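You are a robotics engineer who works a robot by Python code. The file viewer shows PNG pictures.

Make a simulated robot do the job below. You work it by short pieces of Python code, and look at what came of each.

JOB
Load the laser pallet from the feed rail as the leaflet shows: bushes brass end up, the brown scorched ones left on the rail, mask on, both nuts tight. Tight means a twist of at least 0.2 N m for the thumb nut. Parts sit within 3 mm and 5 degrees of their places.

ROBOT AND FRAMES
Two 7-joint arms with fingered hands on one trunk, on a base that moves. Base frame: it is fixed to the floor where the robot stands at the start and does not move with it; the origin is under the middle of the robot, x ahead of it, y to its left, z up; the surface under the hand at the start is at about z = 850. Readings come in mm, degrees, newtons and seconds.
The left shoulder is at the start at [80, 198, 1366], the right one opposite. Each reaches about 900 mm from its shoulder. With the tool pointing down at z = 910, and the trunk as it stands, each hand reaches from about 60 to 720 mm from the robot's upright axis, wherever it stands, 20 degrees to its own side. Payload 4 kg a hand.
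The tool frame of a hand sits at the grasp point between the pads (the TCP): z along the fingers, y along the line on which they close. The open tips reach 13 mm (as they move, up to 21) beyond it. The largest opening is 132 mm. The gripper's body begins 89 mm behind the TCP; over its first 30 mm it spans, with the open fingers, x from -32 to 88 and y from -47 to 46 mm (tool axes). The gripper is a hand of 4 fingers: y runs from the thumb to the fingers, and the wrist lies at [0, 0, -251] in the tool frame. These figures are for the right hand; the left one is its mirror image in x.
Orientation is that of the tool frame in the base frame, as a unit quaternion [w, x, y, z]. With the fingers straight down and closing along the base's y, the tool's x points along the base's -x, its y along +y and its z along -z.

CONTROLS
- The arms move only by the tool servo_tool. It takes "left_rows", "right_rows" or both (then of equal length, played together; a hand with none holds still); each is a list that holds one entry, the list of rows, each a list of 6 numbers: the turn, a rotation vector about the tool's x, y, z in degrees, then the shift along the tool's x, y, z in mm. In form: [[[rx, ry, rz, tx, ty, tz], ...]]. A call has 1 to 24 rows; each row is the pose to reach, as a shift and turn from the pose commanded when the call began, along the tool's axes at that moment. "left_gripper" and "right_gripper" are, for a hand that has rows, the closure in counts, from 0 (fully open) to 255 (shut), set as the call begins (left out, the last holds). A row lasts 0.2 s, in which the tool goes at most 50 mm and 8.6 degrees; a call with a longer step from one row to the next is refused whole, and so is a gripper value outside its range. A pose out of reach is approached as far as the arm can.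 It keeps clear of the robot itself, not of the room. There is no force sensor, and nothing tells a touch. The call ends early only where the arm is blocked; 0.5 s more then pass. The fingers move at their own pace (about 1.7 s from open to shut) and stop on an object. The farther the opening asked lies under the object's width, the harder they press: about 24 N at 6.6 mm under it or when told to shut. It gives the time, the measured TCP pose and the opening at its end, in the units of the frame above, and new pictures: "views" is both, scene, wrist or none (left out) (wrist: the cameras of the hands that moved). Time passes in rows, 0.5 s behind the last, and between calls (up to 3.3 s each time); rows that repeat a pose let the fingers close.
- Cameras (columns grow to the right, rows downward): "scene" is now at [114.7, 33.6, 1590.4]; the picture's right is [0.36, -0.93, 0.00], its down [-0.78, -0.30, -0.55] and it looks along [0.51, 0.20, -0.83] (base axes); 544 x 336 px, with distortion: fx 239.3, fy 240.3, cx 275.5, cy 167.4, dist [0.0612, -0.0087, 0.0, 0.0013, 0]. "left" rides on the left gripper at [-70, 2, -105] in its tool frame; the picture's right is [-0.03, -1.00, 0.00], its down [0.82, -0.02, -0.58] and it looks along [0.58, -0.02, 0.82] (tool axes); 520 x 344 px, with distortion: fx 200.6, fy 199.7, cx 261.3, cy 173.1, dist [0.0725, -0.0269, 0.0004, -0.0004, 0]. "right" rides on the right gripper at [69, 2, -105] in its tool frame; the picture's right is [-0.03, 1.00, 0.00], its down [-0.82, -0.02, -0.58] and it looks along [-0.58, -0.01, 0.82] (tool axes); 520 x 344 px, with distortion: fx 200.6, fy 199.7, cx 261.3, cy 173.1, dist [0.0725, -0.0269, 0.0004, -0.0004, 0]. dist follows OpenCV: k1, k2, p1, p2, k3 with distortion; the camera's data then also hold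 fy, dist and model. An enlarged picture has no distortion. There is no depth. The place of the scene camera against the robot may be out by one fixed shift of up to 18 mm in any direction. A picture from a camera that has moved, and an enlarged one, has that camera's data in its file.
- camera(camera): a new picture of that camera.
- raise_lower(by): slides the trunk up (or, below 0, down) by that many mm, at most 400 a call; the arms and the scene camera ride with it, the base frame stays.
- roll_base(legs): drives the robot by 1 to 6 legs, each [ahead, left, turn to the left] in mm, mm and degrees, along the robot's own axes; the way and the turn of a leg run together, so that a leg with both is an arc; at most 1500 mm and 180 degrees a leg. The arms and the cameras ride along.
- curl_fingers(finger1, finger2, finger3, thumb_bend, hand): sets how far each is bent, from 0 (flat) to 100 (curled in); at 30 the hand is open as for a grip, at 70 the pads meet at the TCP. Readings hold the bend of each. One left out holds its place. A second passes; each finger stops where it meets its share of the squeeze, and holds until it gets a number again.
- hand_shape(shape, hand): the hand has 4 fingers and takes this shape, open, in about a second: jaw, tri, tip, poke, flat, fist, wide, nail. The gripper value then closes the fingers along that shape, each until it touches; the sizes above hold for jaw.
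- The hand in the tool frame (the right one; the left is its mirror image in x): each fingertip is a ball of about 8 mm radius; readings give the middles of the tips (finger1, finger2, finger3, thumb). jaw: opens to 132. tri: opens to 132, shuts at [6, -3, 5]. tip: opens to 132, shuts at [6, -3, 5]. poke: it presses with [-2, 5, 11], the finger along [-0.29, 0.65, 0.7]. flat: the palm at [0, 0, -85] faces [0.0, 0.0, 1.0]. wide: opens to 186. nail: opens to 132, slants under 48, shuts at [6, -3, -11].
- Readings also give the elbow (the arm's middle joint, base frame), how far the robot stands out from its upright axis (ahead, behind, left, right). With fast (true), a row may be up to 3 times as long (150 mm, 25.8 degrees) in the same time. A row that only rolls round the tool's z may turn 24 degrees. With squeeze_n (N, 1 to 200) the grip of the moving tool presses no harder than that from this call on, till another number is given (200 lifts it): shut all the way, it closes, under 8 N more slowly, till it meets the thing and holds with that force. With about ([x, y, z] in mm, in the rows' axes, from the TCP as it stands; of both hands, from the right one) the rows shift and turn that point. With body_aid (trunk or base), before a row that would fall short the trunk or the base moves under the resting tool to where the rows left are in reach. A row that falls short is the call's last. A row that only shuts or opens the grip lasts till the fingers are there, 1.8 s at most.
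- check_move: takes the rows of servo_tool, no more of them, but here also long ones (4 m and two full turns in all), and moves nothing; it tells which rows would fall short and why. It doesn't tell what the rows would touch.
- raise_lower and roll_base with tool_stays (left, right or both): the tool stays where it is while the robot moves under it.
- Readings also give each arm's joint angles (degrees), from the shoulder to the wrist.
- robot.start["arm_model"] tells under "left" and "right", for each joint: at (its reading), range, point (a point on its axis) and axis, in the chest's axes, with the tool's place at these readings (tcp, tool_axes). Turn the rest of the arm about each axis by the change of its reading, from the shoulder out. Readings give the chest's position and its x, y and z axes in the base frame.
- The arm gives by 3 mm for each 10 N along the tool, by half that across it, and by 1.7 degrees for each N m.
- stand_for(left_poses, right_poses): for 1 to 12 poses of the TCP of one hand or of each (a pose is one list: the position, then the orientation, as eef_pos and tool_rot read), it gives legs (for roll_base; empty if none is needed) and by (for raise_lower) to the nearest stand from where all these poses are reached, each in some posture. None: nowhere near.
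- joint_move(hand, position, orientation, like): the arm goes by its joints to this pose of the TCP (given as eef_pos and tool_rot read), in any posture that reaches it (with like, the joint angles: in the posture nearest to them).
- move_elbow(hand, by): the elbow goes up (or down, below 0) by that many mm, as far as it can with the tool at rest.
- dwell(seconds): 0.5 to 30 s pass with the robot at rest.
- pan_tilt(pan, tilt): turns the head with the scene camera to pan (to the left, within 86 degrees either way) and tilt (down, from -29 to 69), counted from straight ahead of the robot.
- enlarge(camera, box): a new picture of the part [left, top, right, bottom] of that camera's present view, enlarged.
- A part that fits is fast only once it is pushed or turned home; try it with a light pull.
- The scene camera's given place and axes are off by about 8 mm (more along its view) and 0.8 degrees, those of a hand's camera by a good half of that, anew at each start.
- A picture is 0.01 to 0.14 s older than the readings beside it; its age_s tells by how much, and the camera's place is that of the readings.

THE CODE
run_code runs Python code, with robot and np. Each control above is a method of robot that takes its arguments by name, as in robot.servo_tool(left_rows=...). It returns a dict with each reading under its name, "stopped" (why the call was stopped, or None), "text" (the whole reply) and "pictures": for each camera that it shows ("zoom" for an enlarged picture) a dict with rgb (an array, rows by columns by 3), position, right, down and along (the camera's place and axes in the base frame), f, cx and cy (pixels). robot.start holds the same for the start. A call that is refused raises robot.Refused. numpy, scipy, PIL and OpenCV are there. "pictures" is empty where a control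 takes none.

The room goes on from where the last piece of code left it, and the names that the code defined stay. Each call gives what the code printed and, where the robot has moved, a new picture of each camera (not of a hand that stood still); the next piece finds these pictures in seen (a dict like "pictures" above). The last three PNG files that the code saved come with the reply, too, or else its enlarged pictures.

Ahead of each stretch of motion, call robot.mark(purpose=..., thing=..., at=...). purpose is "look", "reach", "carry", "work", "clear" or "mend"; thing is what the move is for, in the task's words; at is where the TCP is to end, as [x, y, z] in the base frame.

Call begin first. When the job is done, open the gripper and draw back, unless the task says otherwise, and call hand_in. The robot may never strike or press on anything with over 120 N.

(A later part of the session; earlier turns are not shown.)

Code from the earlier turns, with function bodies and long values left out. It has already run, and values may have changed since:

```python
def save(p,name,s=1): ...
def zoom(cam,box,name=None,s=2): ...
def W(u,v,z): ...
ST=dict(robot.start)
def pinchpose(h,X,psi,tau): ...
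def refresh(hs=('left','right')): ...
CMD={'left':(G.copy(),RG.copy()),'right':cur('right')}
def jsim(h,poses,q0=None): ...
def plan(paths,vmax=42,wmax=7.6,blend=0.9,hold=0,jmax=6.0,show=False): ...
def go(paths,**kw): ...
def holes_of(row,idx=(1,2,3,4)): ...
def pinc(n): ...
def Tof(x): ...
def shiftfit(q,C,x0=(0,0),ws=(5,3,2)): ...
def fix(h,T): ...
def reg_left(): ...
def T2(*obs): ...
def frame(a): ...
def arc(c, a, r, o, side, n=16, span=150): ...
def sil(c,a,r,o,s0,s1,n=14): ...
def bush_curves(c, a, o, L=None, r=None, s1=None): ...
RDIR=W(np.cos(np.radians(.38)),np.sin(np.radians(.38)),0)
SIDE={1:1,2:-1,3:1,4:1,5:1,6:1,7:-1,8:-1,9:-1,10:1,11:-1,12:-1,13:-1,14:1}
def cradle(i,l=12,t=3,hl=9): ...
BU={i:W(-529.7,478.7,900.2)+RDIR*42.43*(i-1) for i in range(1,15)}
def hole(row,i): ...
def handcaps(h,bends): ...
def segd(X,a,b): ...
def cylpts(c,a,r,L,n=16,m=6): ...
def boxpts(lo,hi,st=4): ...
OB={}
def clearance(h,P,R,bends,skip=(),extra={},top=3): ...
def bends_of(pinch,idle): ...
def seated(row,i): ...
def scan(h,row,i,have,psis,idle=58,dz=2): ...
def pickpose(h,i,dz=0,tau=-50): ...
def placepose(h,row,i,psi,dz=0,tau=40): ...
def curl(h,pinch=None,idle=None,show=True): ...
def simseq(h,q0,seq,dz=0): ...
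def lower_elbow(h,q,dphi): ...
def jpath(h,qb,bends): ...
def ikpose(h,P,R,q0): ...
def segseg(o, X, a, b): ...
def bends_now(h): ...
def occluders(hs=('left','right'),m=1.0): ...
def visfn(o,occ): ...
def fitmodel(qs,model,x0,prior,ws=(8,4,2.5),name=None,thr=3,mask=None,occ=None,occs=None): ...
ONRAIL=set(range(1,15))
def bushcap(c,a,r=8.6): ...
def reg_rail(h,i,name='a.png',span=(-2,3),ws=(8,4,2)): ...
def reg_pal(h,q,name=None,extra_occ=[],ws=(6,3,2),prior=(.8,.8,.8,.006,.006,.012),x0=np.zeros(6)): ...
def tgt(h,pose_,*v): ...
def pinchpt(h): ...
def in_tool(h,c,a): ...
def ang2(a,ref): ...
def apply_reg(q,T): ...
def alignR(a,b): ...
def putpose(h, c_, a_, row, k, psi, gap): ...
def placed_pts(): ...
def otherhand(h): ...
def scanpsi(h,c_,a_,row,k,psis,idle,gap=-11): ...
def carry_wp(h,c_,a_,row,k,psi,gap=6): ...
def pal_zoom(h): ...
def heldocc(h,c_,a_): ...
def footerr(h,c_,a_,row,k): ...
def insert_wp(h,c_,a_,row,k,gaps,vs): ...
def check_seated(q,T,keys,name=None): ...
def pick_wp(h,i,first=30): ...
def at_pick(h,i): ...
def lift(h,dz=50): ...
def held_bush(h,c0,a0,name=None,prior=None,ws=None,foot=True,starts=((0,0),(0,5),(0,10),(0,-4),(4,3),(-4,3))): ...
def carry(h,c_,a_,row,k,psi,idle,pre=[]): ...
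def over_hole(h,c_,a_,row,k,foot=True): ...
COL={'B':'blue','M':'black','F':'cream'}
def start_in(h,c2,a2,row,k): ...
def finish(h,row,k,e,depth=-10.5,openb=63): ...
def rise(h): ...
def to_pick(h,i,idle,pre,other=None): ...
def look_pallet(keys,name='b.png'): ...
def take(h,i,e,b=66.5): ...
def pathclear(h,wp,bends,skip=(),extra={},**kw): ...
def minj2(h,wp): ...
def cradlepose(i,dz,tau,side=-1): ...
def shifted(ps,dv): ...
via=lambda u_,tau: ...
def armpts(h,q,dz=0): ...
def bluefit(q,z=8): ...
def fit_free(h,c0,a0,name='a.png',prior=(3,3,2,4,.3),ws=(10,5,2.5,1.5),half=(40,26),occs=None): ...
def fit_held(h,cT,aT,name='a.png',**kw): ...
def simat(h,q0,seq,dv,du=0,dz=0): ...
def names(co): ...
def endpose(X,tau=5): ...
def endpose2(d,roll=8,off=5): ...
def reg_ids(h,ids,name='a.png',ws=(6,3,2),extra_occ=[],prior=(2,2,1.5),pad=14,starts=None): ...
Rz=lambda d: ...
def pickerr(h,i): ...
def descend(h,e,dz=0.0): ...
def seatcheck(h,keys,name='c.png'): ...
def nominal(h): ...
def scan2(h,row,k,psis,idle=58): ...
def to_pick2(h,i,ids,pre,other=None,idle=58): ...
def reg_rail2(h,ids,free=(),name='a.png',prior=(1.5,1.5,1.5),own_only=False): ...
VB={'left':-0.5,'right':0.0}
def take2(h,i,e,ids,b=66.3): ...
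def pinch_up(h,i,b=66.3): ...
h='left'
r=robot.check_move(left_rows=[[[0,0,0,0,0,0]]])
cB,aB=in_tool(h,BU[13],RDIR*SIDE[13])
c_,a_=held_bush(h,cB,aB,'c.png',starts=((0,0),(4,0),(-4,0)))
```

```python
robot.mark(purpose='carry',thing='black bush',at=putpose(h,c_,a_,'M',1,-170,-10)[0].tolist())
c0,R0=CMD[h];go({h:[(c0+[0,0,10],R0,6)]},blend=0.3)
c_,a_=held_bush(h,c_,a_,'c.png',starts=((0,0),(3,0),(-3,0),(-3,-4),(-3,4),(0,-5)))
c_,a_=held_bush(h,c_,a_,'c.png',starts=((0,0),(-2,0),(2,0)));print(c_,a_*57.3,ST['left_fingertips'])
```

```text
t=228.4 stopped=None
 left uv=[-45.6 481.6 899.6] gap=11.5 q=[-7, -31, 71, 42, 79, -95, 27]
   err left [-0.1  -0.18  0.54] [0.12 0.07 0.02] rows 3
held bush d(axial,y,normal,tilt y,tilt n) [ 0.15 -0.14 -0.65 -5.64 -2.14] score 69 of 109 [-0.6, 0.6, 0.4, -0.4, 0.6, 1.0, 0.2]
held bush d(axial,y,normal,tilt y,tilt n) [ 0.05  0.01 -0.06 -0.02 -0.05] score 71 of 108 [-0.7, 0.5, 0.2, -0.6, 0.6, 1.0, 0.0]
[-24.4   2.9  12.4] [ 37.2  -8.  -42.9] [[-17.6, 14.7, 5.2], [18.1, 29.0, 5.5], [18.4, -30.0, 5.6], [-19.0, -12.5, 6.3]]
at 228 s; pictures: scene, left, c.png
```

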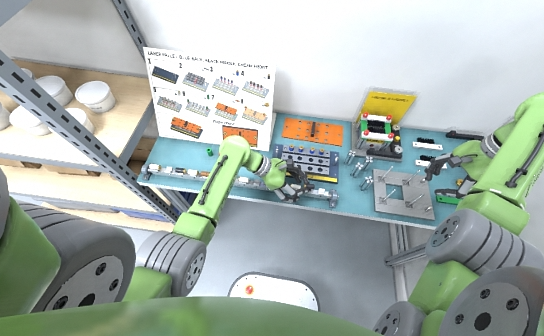

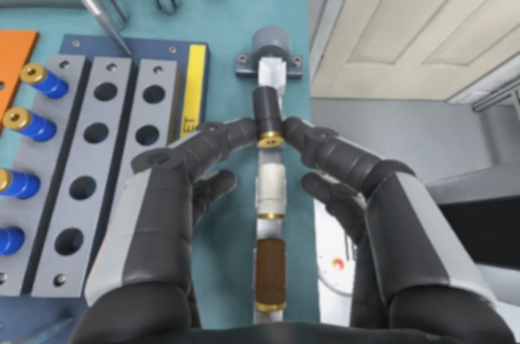

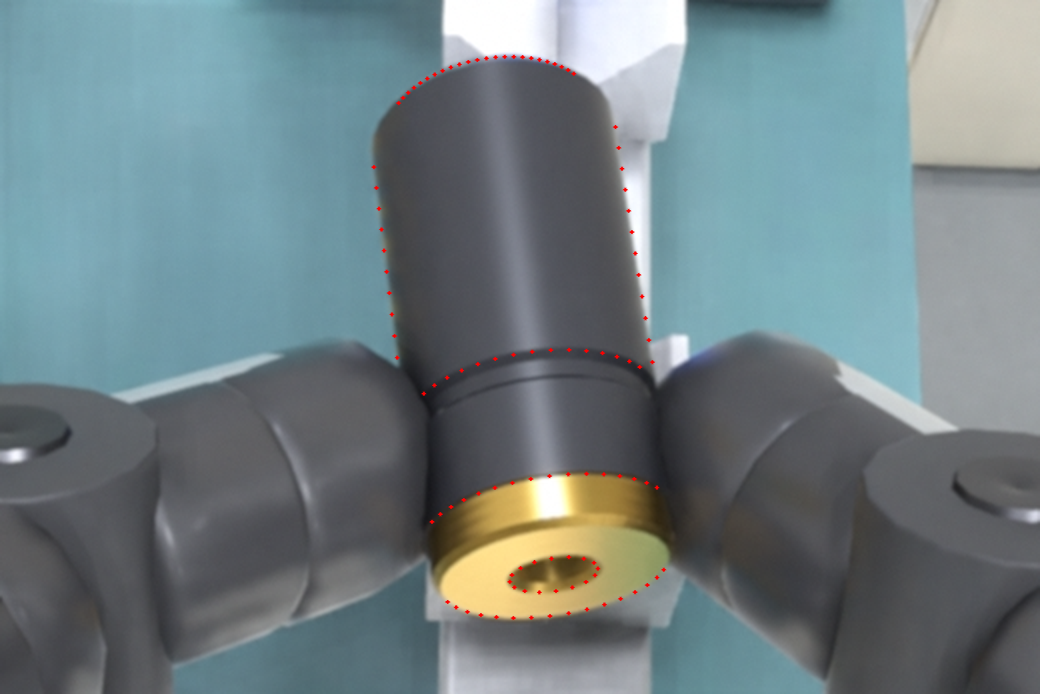

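```python
c3,a3=held_bush(h,c_,a_,'c.png',starts=((0,0),(-3,0),(3,0)));print(c3,a3*57.3)
scanpsi(h,c3,a3,'M',1,[-180,-175,-170,-165,-160,-155],58,gap=-10)
```

```text
held bush d(axial,y,normal,tilt y,tilt n) [ 0.02  0.01 -0.04  0.04 -0.05] score 72 of 108 [-0.6, 0.6, 0.2, -0.6, 0.6, 0.9, 0.0]
[-24.4   2.9  12.3] [ 37.1  -7.9 -42.9]
-180 [(4.1, 'stL', 'DIP'), (5.3, 'strips', 'distal'), (9.2, 'B2', 'distal')]
-175 [(5.2, 'strips', 'distal'), (6.9, 'stL', 'DIP'), (9.1, 'B2', 'distal')]
-170 [(5.2, 'strips', 'distal'), (9.3, 'B2', 'distal'), (9.9, 'stL', 'DIP')]
-165 [(5.3, 'strips', 'distal'), (9.7, 'B2', 'distal'), (12.3, 'stL', 'distal')]
-160 [(5.4, 'strips', 'distal'), (10.3, 'stL', 'distal'), (10.8, 'B2', 'distal')]
-155 [(5.2, 'strips', 'distal'), (8.3, 'stL', 'distal'), (10.6, 'B1', 'distal')]
at 228 s; pictures: c.png
```

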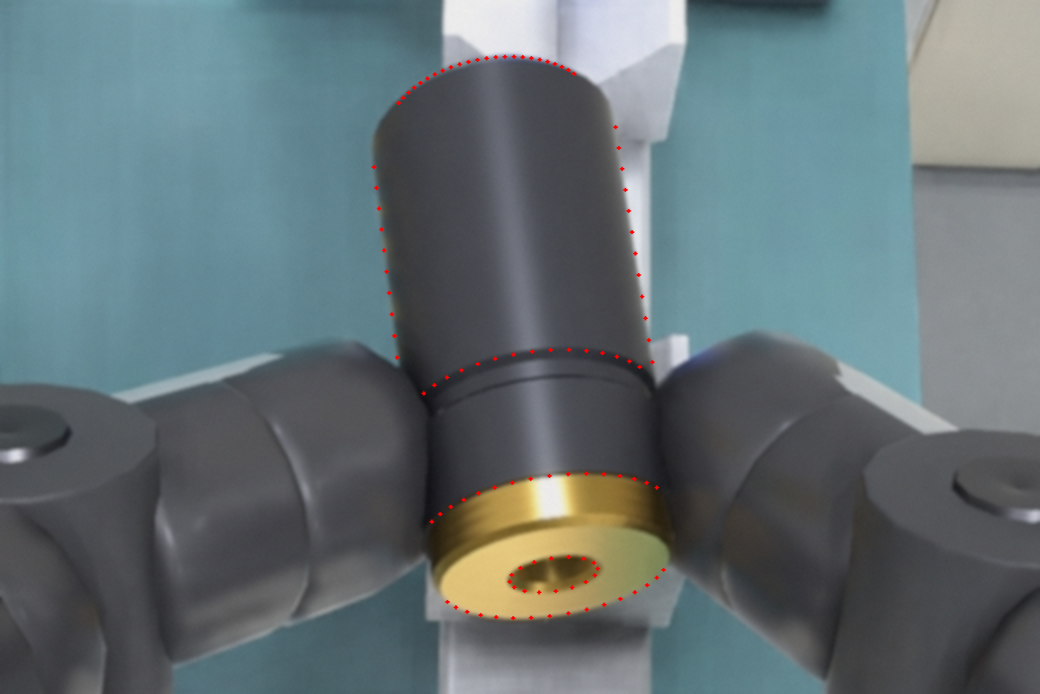

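```python
ONRAIL.discard(13);OB.pop('b13',None)
c0,R0=CMD[h]
c2,a2=carry(h,c3,a3,'M',1,-165,58,pre=[(c0+[0,0,42],R0,16)])
```

```text
left rows 25 ik err 0.1 qend [-37 -12  55  51 -11 -89 -11] min [ -37  -34   55   42  -11 -112  -12] max [ -7 -12  79  54  81 -89  33]
((11.1, 'b12', 'distal'), 5)
t=234.2 stopped=None
 left uv=[-95.3 614.5 923.2] gap=11.3 q=[-37, -13, 56, 51, -11, -89, -11]
   err left [ 1.16 -1.22 -0.75] [-0.04 -0.27  0.06] rows 25
held bush d(axial,y,normal,tilt y,tilt n) [-0.01 -0.17 -0.76  0.21  0.63] score 73 of 106 [-0.6, 1.0, 0.2, -0.4, 0.7, 0.6, 0.1]
pallet reg [ 1.64 -0.46 -0.4  -0.    0.   -0.  ] (0.22, 255)
  true - cmd [-0.48 -0.76 -0.35] [-0.04 -0.27  0.06]
  foot - hole [-0.26 -1.85  5.68] tilt [-0.23  0.7 ]
at 234 s; pictures: scene, left, a.png, b.png
```

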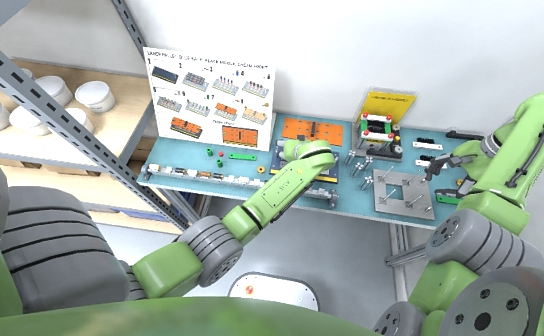

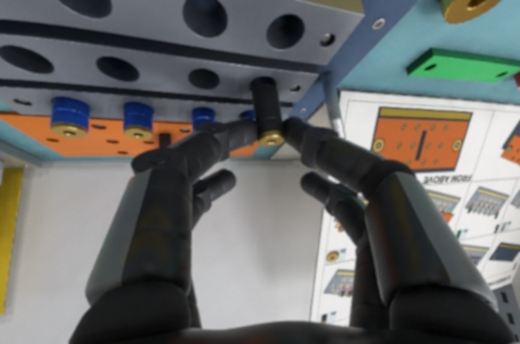

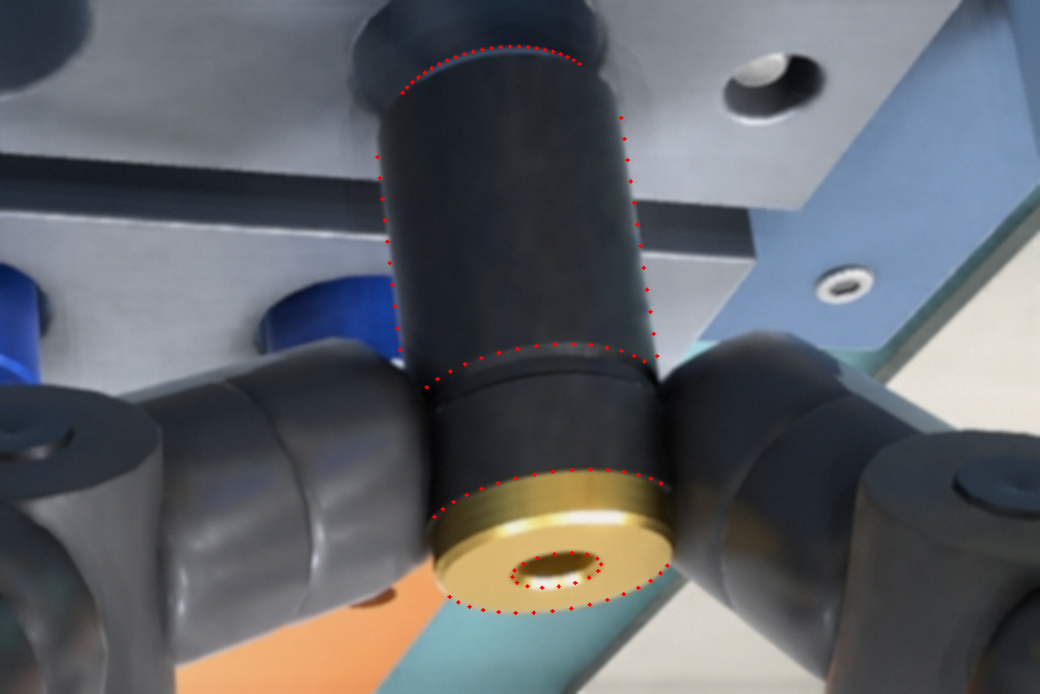

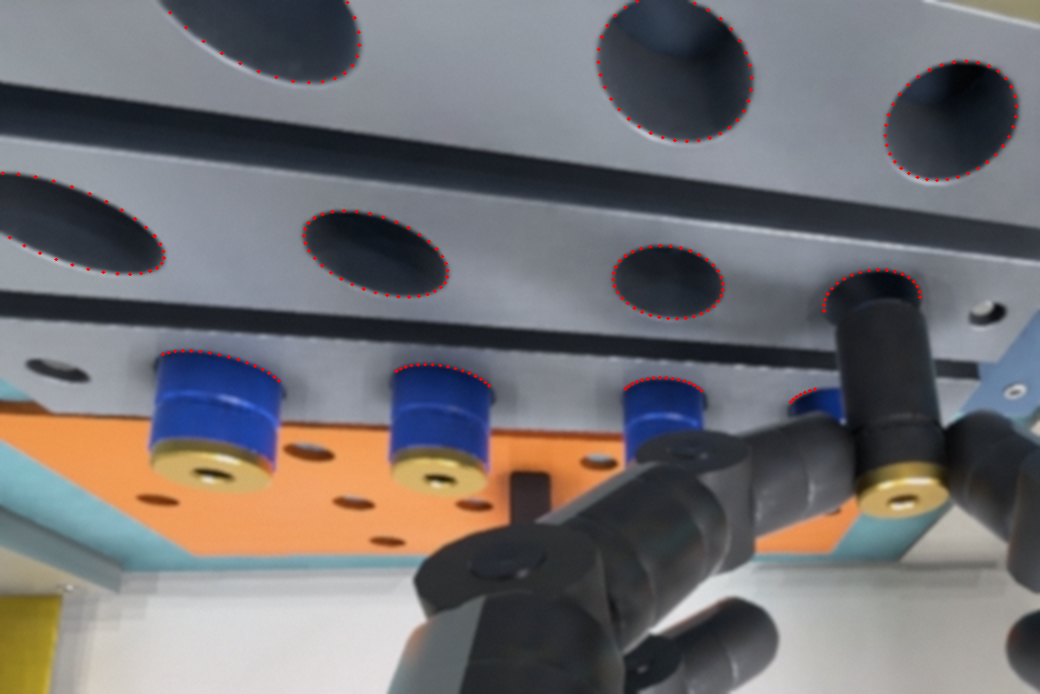

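```python
ok,e=start_in(h,c2,a2,'M',1)
if ok: finish(h,'M',1,e,depth=-10)
```

```text
held bush d(axial,y,normal,tilt y,tilt n) [-0.01 -0.03 -0.02 -0.01  0.02] score 53 of 81 [-1.0, 0.9, -0.0, -0.6, 0.6, 0.5]
pallet reg [-0.85 -0.37 -0.12 -0.    0.   -0.  ] (0.29, 237)
  true - cmd [-0.69 -0.75 -0.22] [-0.18 -0.26  0.09]
  foot - hole [-0.22 -0.12 -4.85] tilt [-0.01  0.16]
in the hole
curl left None [63.0, 57.0, 57.0, 63.0] [[-18.1, 20.0, 5.1], [18.1, 29.0, 5.5], [18.4, -30.0, 5.6], [-18.5, -19.5, 4.7]]
at 238 s; pictures: scene, left, a.png
```

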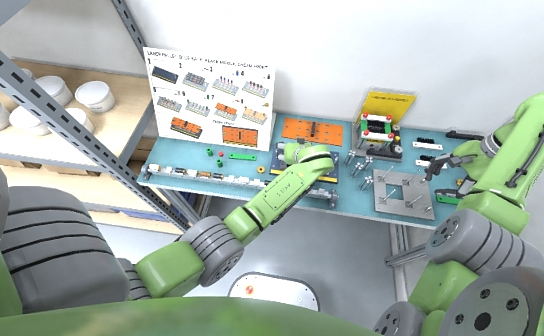

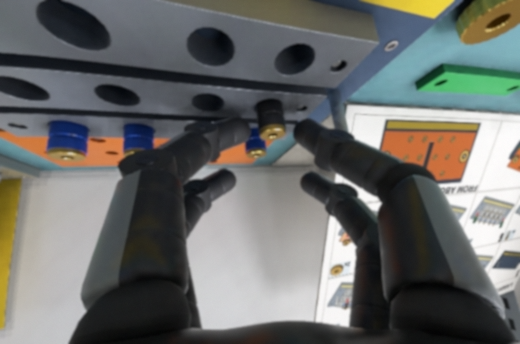

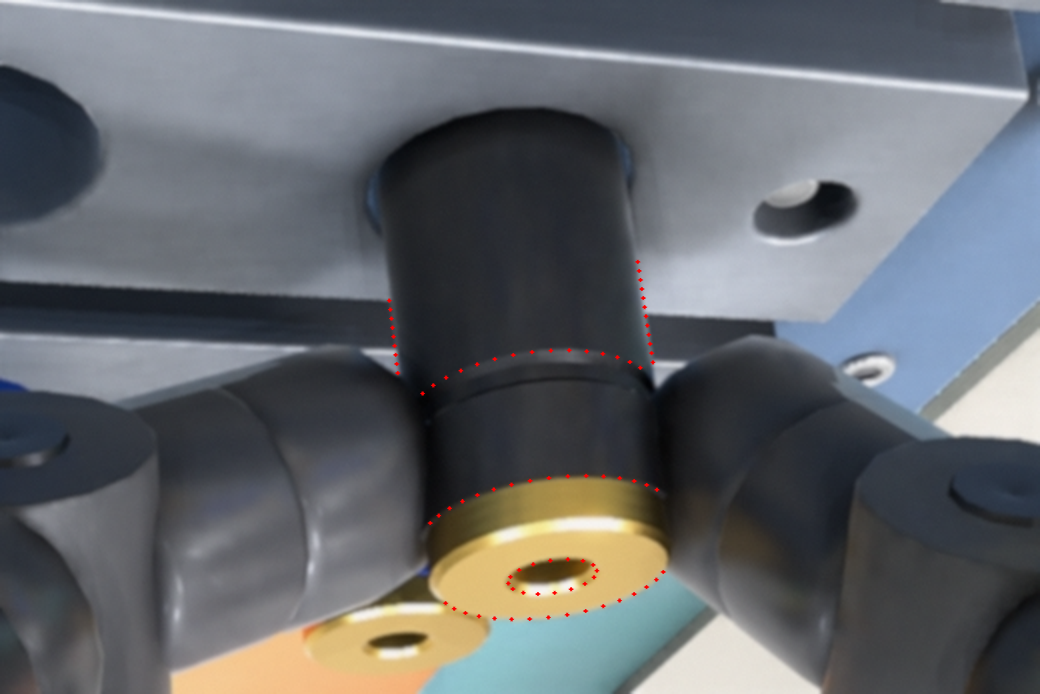

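```python
seatcheck('left',[('M',1)],name=None)
wl=rise('left')+[pinchpose('left',W(-250,560,1000),-150,15),pinchpose('left',W(-450,490,990),-130,5),pinchpose('left',W(-570,365,950),-120,0),pinchpose('left',W(-640,290,900),-120,0)]
wr=[pinchpose('right',W(100,545,1010),100,-35),tgt('right',pickpose('right',10,52)),tgt('right',pickpose('right',10,32),13),tgt('right',pickpose('right',10,14),8)]
def both(paths,bends,skip=()):
    pl=plan(paths,show=True);qs={k:jsim(k,pl[k])[0] for k in pl};out=[]
    for k in pl: print(k,'minj2',qs[k][:,1].min().round(),min((clearance(k,P,R,bends[k],skip,placed_pts(),1)[0],i) for i,(P,R) in enumerate(pl[k]) if i>0))
    def dense_arm(k,q):
        X=armpts(k,q)[2:];return np.vstack([np.linspace(a,b,8) for a,b in zip(X[:-1],X[1:])])
    if len(pl)==2:
        d=[np.linalg.norm(dense_arm('left',a)[:,None]-dense_arm('right',b)[None],axis=2).min() for a,b in zip(qs['left'],qs['right'])];print('arm distance',np.round(d).astype(int))
both({'left':wl,'right':wr},{'left':bends_of(63,58),'right':bends_of(62,55)})
```

```text
pallet reg [-0.36  0.51 -0.51 -0.    0.   -0.1 ] (0.3, 253)
  top of ('M', 1) off by [-0.4 -0.  -0. ] (0.13, 42)
left rows 25 ik err 0.2 qend [  67  -16   66   49   42 -123  -54] min [ -38  -30   54   49  -13 -132  -54] max [ 67 -12  86  59  48 -86 -10]
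right rows 25 ik err 0.2 qend [ -8 -34  85  26  78 -91  21] min [  -8  -38   85    2   60 -141   -1] max [ 32  -5  95  28  82 -91  29]
left minj2 -30.0 ((3.7, 'M1', 'distal'), 1)
right minj2 -38.0 ((9.4, 'b10', 'distal'), 24)
arm distance [318 311 300 284 275 285 294 304 313 322 333 343 353 364 367 365 364 359 353 346 343 343 346 352 353]
at 238 s; pictures: 676_zoom.png
```

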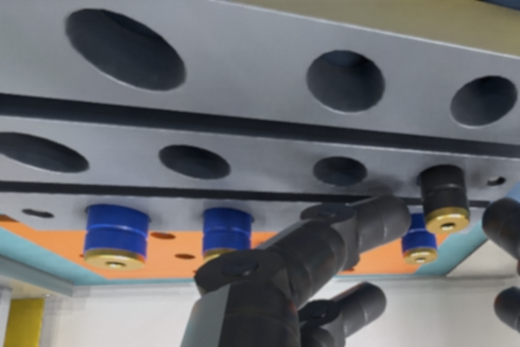

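```python
wr=[pinchpose('right',W(110,560,1005),100,-30),pinchpose('right',W(-70,525,975),92,-48),tgt('right',pickpose('right',10,48)),tgt('right',pickpose('right',10,30),13),tgt('right',pickpose('right',10,14),8)]
both({'left':wl,'right':wr},{'left':bends_of(63,58),'right':bends_of(62,55)})
robot.mark(purpose='reach',thing='black bush',at=pickpose('right',10)[0].tolist())
go({'left':wl,'right':wr})
h='right';curl(h,63,58)
reg_rail2(h,[10,11,12]);e=pickerr(h,10)
```

```text
left rows 25 ik err 0.2 qend [  67  -16   66   49   42 -123  -54] min [ -38  -30   54   49  -13 -132  -54] max [ 67 -12  86  59  48 -86 -10]
right rows 25 ik err 0.2 qend [ -8 -34  88  21  78 -89  19] min [  -8  -38   88    5   60 -140   -1] max [ 32  -3  95  22  81 -89  27]
left minj2 -30.0 ((3.7, 'M1', 'distal'), 1)
right minj2 -38.0 ((9.4, 'b10', 'distal'), 24)
arm distance [318 310 297 280 273 290 300 310 319 328 338 347 356 366 370 364 362 357 352 345 343 342 345 351 353]
t=244.3 stopped=None
 left uv=[-655.5  296.7  905.2] gap=24.5 q=[67, -17, 68, 48, 43, -123, -54]
 right uv=[-124.2  480.7  903.3] gap=27.1 q=[-7, -34, 89, 20, 78, -90, 20]
   err left [ 0.1  -2.34  0.22] [ 0.12 -0.24  0.27] rows 25
   err right [-1.31 -0.68 -0.35] [-0.13 -0.19 -0.19] rows 25
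curl right None [63.0, 57.0, 57.0, 63.0] [[18.2, 18.8, 5.1], [-17.8, 29.7, 6.2], [-18.3, -30.5, 6.3], [19.4, -19.2, 4.7]]
rail reg [-2.28 -0.3  -1.31] (0.32, 190) [166. 229. 225.  98. 165. 229.]
  true - cmd [ 1.08 -0.41  0.96] [-0.14 -0.19 -0.18]
pinch - wanted [ 1.  -0.3 14.9]
at 245 s; pictures: scene, right, left, a.png
```

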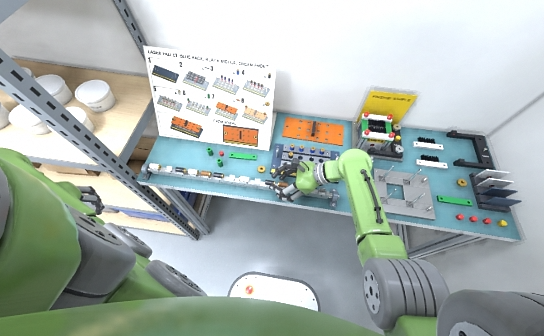

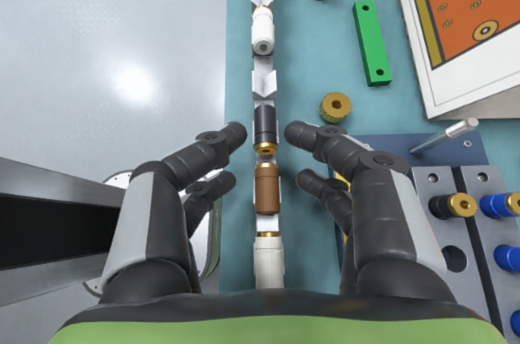

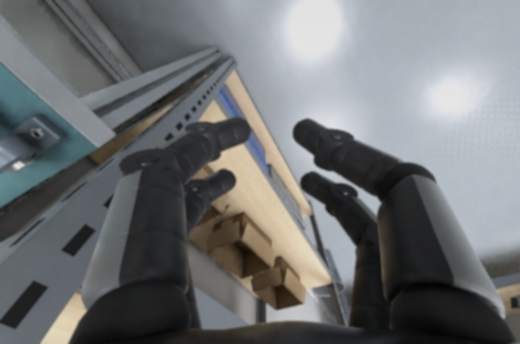

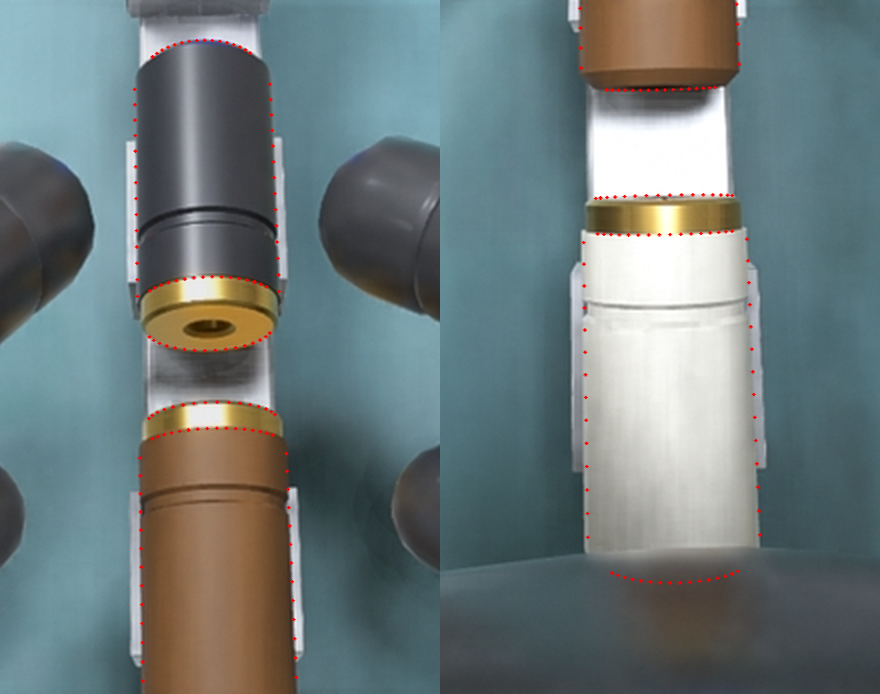

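```python
VB['right']=-0.3
def down_pinch(h,i,e,ids,b=66.6,dz=0.3):
    descend(h,e-np.array([0,VB[h],0]),dz);reg_rail2(h,ids,name='d.png');e=pickerr(h,i)
    assert abs(e[1]-VB[h])<1.0 and abs(e[2]-dz)<0.9 and abs(e[0])<2.0,'not centred'
    global cB,aB
    cB,aB=in_tool(h,BU[i],RDIR*SIDE[i]);curl(h,b)
def held(h,c,a,name='c.png',foot=True):
    c,a=held_bush(h,c,a,None,foot=foot,starts=((0,0),(4,0),(-4,0),(8,0),(-8,0),(0,4),(0,-4)))
    c,a=held_bush(h,c,a,name,foot=foot,starts=((0,0),(2,0),(-2,0)));print('in tool',c,a*57.3);return c,a
down_pinch(h,10,e,[10,11,12])
c_,a_=held(h,cB,aB)
```

```text
rail reg [-2.37  0.37 -1.51] (0.33, 246) [181. 117. 227.  70. 130. 295.]
  true - cmd [ 1.57 -1.54  2.03] [-0.06 -0.25 -0.11]
pinch - wanted [ 0.5 -1.5  1.4]
Traceback (most recent call last):
  File "code156", line 10, in <module>
    down_pinch(h,10,e,[10,11,12])
    ~~~~~~~~~~^^^^^^^^^^^^^^^^^^^
  File "code156", line 4, in down_pinch
    assert abs(e[1]-VB[h])<1.0 and abs(e[2]-dz)<0.9 and abs(e[0])<2.0,'not centred'
           ^^^^^^^^^^^^^^^^^^^^^^^^^^^^^^^^^^^^^^^^^^^^^^^^^^^^^^^^^^
AssertionError: not centred
at 246 s; pictures: scene, right, d.png
```

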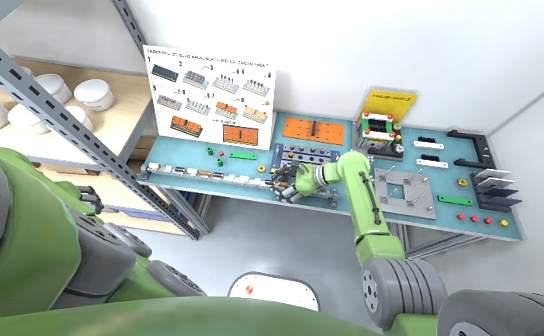

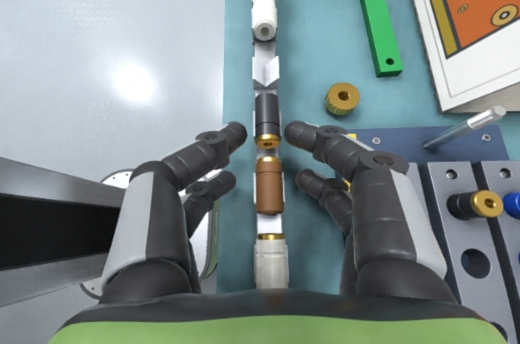

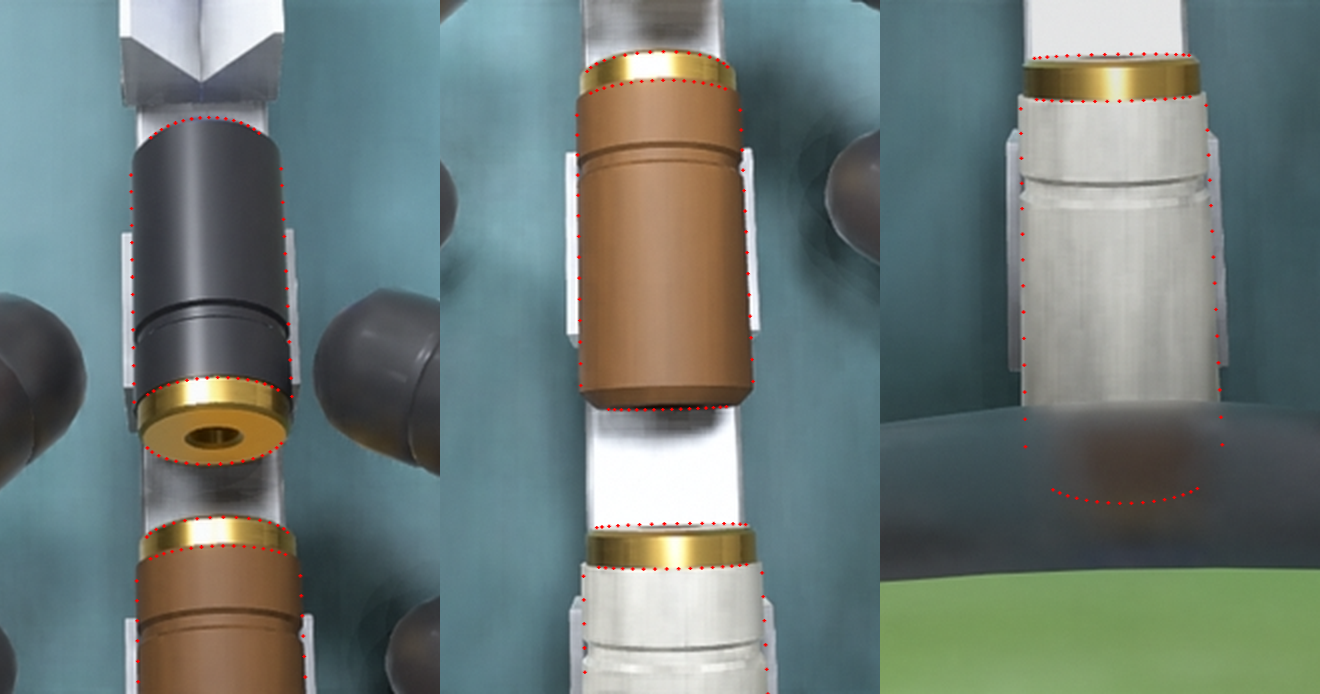

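```python
def centre_pinch(h,i,e,ids,b=66.6,dz=0.3):
    global cB,aB
    for it in range(3):
        d=np.array([0,VB[h],dz])-e
        if abs(d[1])<0.8 and abs(d[2])<0.8 and abs(d[0])<2.0: break
        assert it<2,'not centred'
        if abs(d[0])<1: d[0]=0
        go({h:[(CMD[h][0]+W(*d),CMD[h][1],4)]},blend=0.3,quiet=True);reg_rail2(h,ids,name='d.png');e=pickerr(h,i)
    cB,aB=in_tool(h,BU[i],RDIR*SIDE[i]);curl(h,b)
def down_pinch(h,i,e,ids,b=66.6,dz=0.3):
    descend(h,e-np.array([0,VB[h],0]),dz);reg_rail2(h,ids,name='d.png');centre_pinch(h,i,pickerr(h,i),ids,b,dz)
centre_pinch(h,10,pickerr(h,10),[10,11,12])
c_,a_=held(h,cB,aB)
```

```text
pinch - wanted [ 0.5 -1.5  1.4]
rail reg [-1.72 -0.28 -1.42] (0.3, 240) [224. 215. 229. 127. 145. 299.]
  true - cmd [ 1.68 -1.06  2.23] [-0.21 -0.2  -0.05]
pinch - wanted [0.6 0.2 0.5]
curl right None [66.0, 57.0, 57.0, 65.0] [[17.5, 14.4, 5.4], [-17.8, 29.7, 6.2], [-18.3, -30.5, 6.3], [18.1, -15.4, 4.4]]
held bush d(axial,y,normal,tilt y,tilt n) [ 0.19  0.49 -0.03 -0.16  0.26] score 80 of 112 [-0.6, 0.5, 0.0, -1.0, 0.6, 0.3, -0.0]
held bush d(axial,y,normal,tilt y,tilt n) [-0.02 -0.01 -0.07 -0.09 -0.05] score 74 of 112 [-0.6, 0.5, -0.0, -1.0, 0.6, 0.4, -0.1]
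in tool [23.9  0.3 13. ] [-36.8  -0.2 -43.9]
at 248 s; pictures: scene, right, d.png, c.png
```

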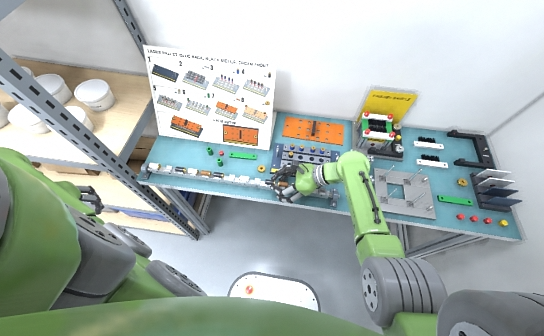

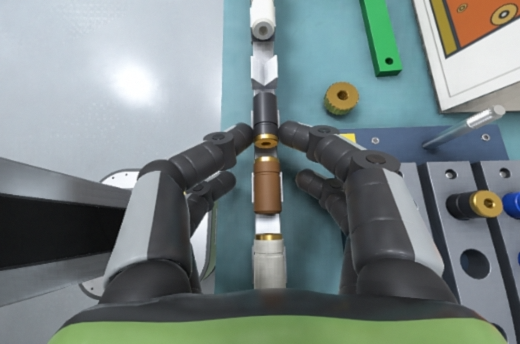

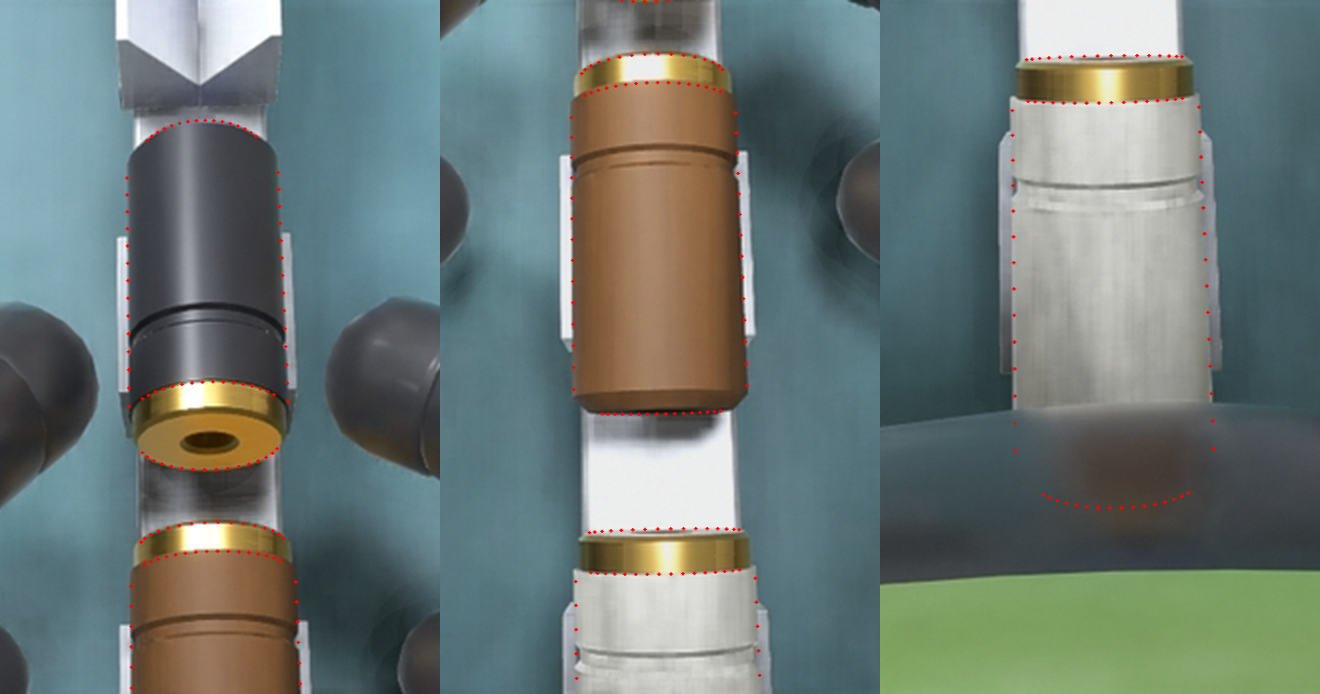

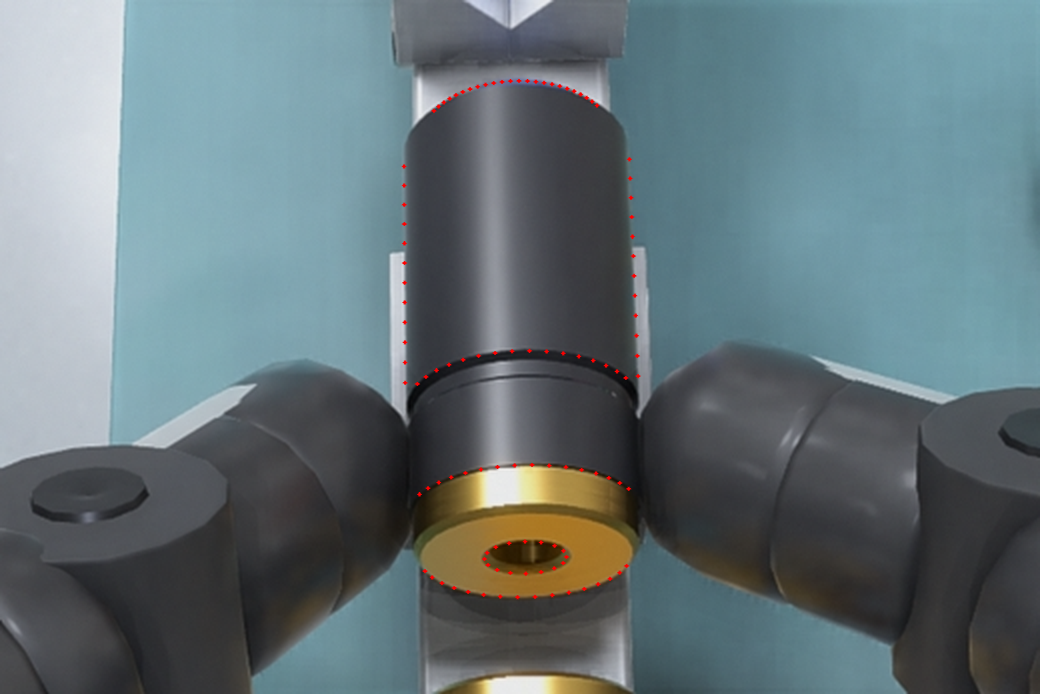

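```python
def tipgap(h):
    T=np.array(robot.check_move(**{h+'_rows':[[[0]*6]]})[h+' fingertips at the last pose, as now bent (base frame)']);g=np.linalg.norm(T[0]-T[3])-16;print('tip gap',g.round(1));return g
tipgap(h);c_,a_=held(h,c_,a_)
scanpsi(h,c_,a_,'M',4,[175,170,165,160],58,gap=-10)
```

```text
tip gap 13.8
held bush d(axial,y,normal,tilt y,tilt n) [-0.01  0.08 -0.02  0.57 -0.03] score 75 of 109 [-0.7, 0.3, -0.0, -1.0, 0.7, 0.5, -0.2]
held bush d(axial,y,normal,tilt y,tilt n) [-0.01 -0.09 -0.04 -0.57  0.02] score 73 of 112 [-0.7, 0.4, 0.0, -1.0, 0.6, 0.5, -0.2]
in tool [23.9  0.3 13.1] [-36.8  -0.2 -43.9]
175 [(7.5, 'stR', 'DIP'), (7.6, 'strips', 'distal'), (12.7, 'B3', 'distal')]
170 [(7.5, 'strips', 'distal'), (7.9, 'stR', 'DIP'), (12.9, 'B3', 'distal')]
165 [(6.6, 'stR', 'distal'), (7.6, 'strips', 'distal'), (13.6, 'B3', 'distal')]
160 [(4.8, 'stR', 'distal'), (7.6, 'strips', 'distal'), (14.5, 'B4', 'distal')]
at 248 s; pictures: scene, c.png
```

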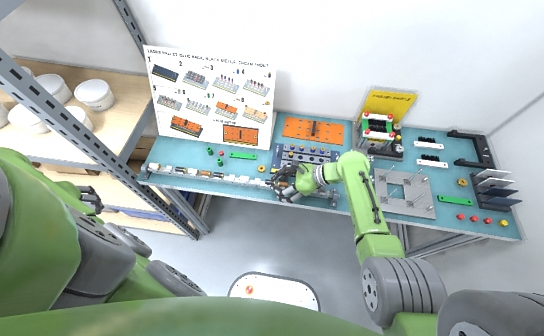

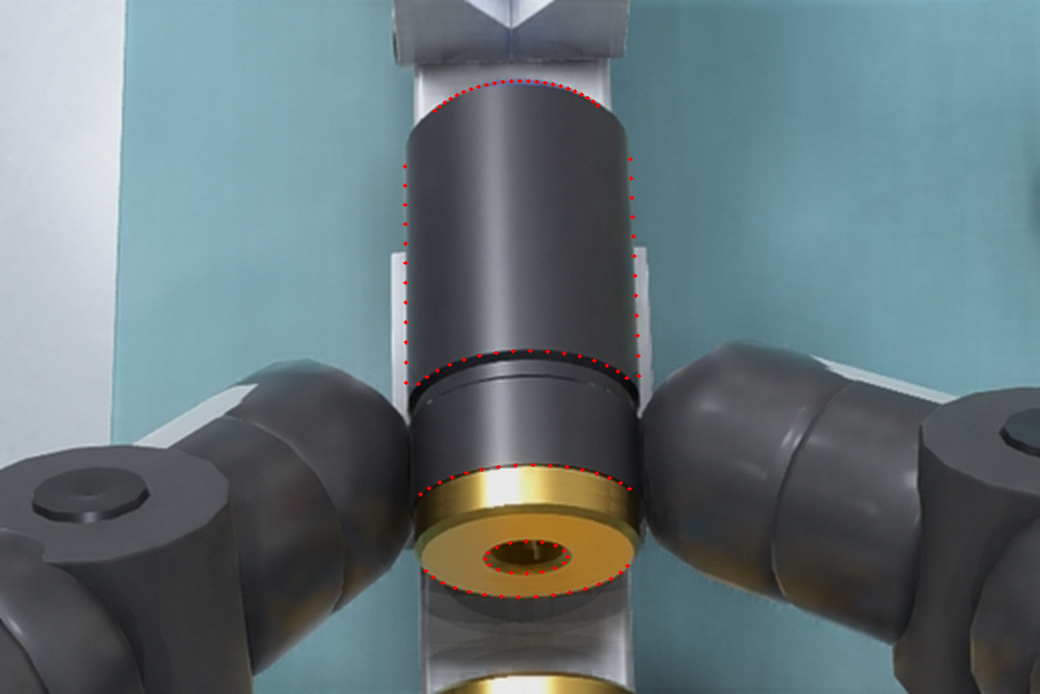

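```python
def lift_carry(h,i,c_,a_,row,k,psi,mid=[]):
    robot.mark(purpose='carry',thing=COL[row]+' bush',at=putpose(h,c_,a_,row,k,psi,-10)[0].tolist())
    c0,R0=CMD[h];go({h:[(c0+[0,0,10],R0,6)]},blend=0.3)
    c1,a1=held(h,c_,a_);d=c1-c_;print('moved in hand',d)
    assert held_bush.score>45 and np.linalg.norm(d)<3.5 and ST[h+'_finger_gap']<14.5
    ONRAIL.discard(i);OB.pop('b%d'%i,None)
    cl=clearance(h,*putpose(h,c1,a1,row,k,psi,-9),bends_of(63.5,58),extra=placed_pts());print(cl);assert cl[0][0]>1.5
    c0,R0=CMD[h];pre=[(c0+[0,0,42],R0,16)]+mid
    m2=minj2(h,pre+carry_wp(h,c1,a1,row,k,psi));print('minj2',m2);assert m2>-39
    return carry(h,c1,a1,row,k,psi,58,pre=pre)
c2,a2=lift_carry(h,10,c_,a_,'M',4,170)
```

```text
t=249.2 stopped=None
 right uv=[-126.1  481.   900. ] gap=17.6 q=[-8, -34, 88, 21, 78, -89, 20]
   err right [-2.14 -1.56  2.  ] [-0.21 -0.22 -0.16] rows 3
held bush d(axial,y,normal,tilt y,tilt n) [ 0.24 -0.36 -0.03 -1.62  4.54] score 36 of 73 [-0.4, 2.3, -0.1, -0.1, 0.1, 1.5, -0.1]
held bush d(axial,y,normal,tilt y,tilt n) [ 0.06 -0.22 -0.06 -0.8   1.72] score 33 of 74 [-0.6, 2.1, -0.2, 0.0, -0.1, 0.3, -0.2]
in tool [22.8  0.1 13.5] [-31.8  -2.6 -47.6]
moved in hand [-1.1 -0.2  0.4]
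Traceback (most recent call last):
  File "code159", line 11, in <module>
    c2,a2=lift_carry(h,10,c_,a_,'M',4,170)
          ~~~~~~~~~~^^^^^^^^^^^^^^^^^^^^^^
  File "code159", line 5, in lift_carry
    assert held_bush.score>45 and np.linalg.norm(d)<3.5 and ST[h+'_finger_gap']<14.5
           ^^^^^^^^^^^^^^^^^^^^^^^^^^^^^^^^^^^^^^^^^^^^^^^^^^^^^^^^^^^^^^^^^^^^^^^^^
AssertionError
at 249 s; pictures: scene, right, c.png
```

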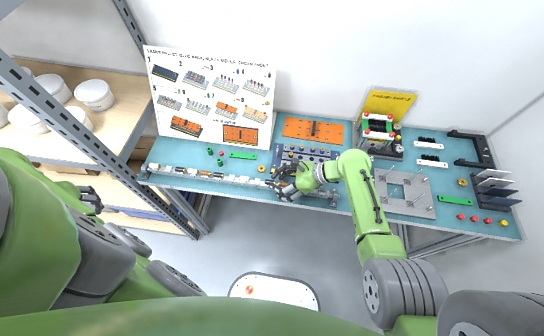

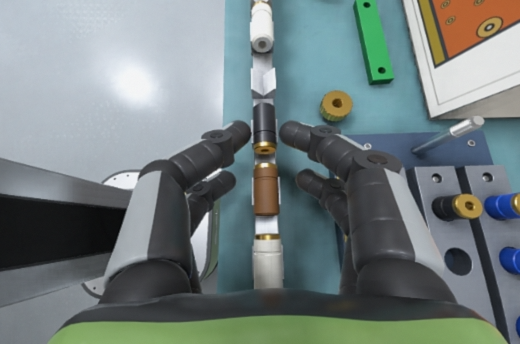

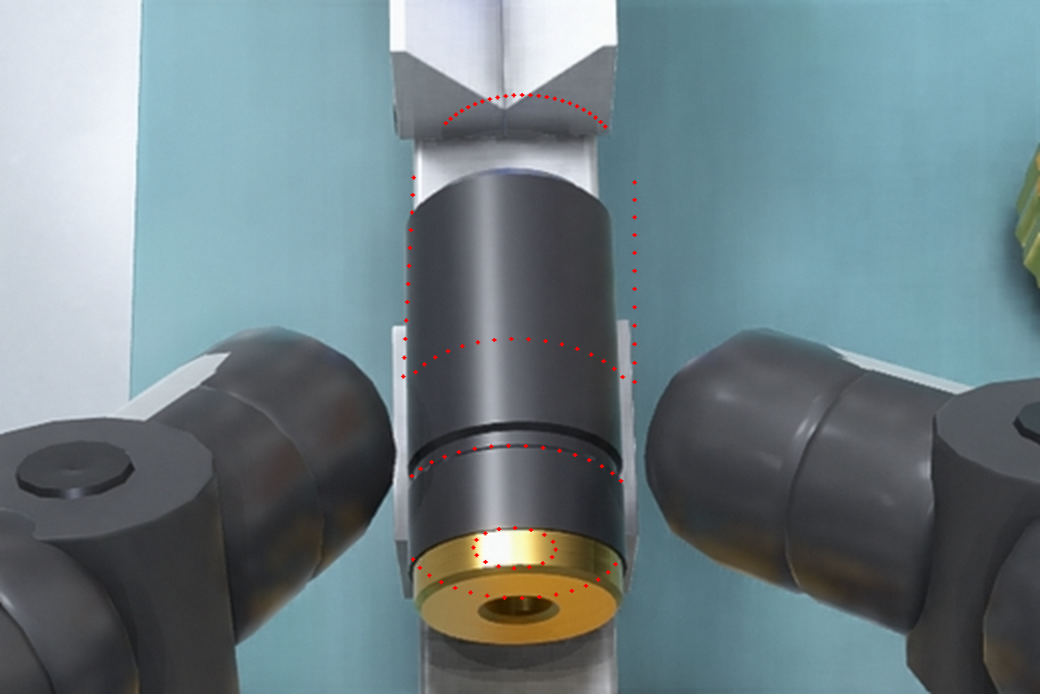

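```python
print(ST['right_fingertips'],ST['right_bend'],ST['right_shape']);tipgap(h)
zoom('right',[225,95,310,165],'b.png');
print([k for k in ST.keys()])
```

```text
[[18.0, 15.6, 5.8], [-17.8, 29.7, 6.2], [-18.3, -30.5, 6.3], [18.5, -15.6, 6.6]] [65.0, 57.0, 57.0, 66.0] fingers
tip gap 15.8
['stopped', 'text', 'time_s', 'left_eef_pos', 'left_tool_rot', 'left_finger_gap', 'left_shape', 'left_bend', 'left_fingertips', 'left_joint angles', 'left_elbow', 'right_eef_pos', 'right_tool_rot', 'right_finger_gap', 'right_shape', 'right_bend', 'right_fingertips', 'right_joint angles', 'right_elbow', 'trunk travel left (down, up)', 'robot x, y, heading', 'stands out', 'chest position', 'chest axes', 'head pan, tilt', 'pictures', 'arm_model', "left joints allow a turn about the tool's z of", "right joints allow a turn about the tool's z of", 'stopped in row 5 (right hand)', 'right hand out of reach, approached as far as the arm can', 'stopped in row 6 (right hand)', 'stopped in row 1 (left hand)']
at 249 s; pictures: scene, b.png
```

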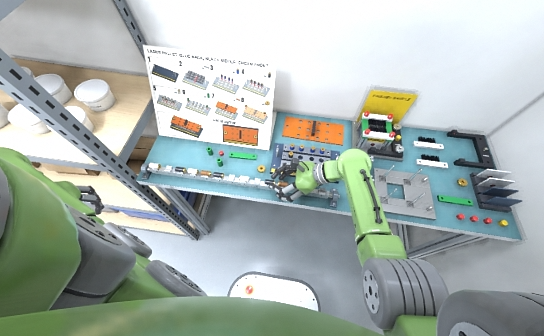

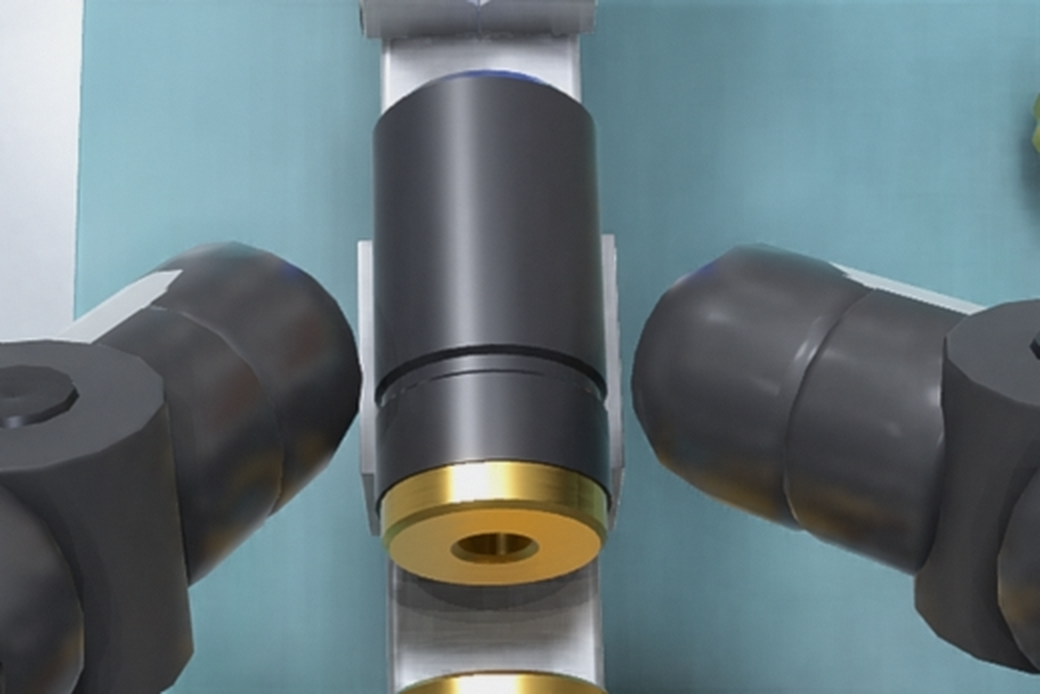

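```python
robot.mark(purpose='mend',thing='black bush (pinch did not hold)',at=pickpose(h,10)[0].tolist())
GD=5.3
curl(h,63)
reg_rail2(h,[10,11,12]);e=pickerr(h,10)
go({h:[(CMD[h][0]+W(*(np.array([0,VB[h],0.8])-e)),CMD[h][1],4)]},blend=0.3,quiet=True)
reg_rail2(h,[10,11,12],name='d.png');centre_pinch(h,10,pickerr(h,10),[10,11,12],b=67.4,dz=0.8)
print(ST['right_finger_gap'])
c_,a_=held(h,cB,aB)
```

```text
curl right None [63.0, 57.0, 57.0, 63.0] [[17.7, 18.5, 6.5], [-17.8, 29.7, 6.2], [-18.3, -30.5, 6.3], [18.7, -19.5, 5.3]]
rail reg [-3.12 -0.63 -0.47] (0.3, 276) [171. 344. 257. 104. 170. 345.]
  true - cmd [ 0.96 -0.96  2.38] [-0.21 -0.21 -0.12]
pinch - wanted [-1.3  0.3 10.7]
rail reg [-0.7  -0.14  0.48] (0.29, 262) [334. 262. 328. 177. 197. 333.]
  true - cmd [ 1.45 -1.14  3.09] [-0.07 -0.18 -0.11]
pinch - wanted [ 0.5 -0.5  1.5]
curl right None [67.0, 57.0, 57.0, 66.0] [[17.6, 13.3, 5.0], [-17.8, 29.7, 6.2], [-18.3, -30.5, 6.3], [17.1, -13.2, 4.9]]
11.5
held bush d(axial,y,normal,tilt y,tilt n) [ 0.98 -0.47 -0.33  0.83 -0.32] score 80 of 109 [-0.6, 0.6, -0.1, -1.5, 0.5, 0.1, -0.0]
held bush d(axial,y,normal,tilt y,tilt n) [-0.01 -0.02 -0.05 -0.03 -0.18] score 79 of 109 [-0.6, 0.8, -0.0, -1.2, 0.7, 0.2, -0.0]
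in tool [23.2 -0.1 14. ] [-37.3   0.9 -43.5]
at 252 s; pictures: scene, right, a.png, d.png, c.png
```

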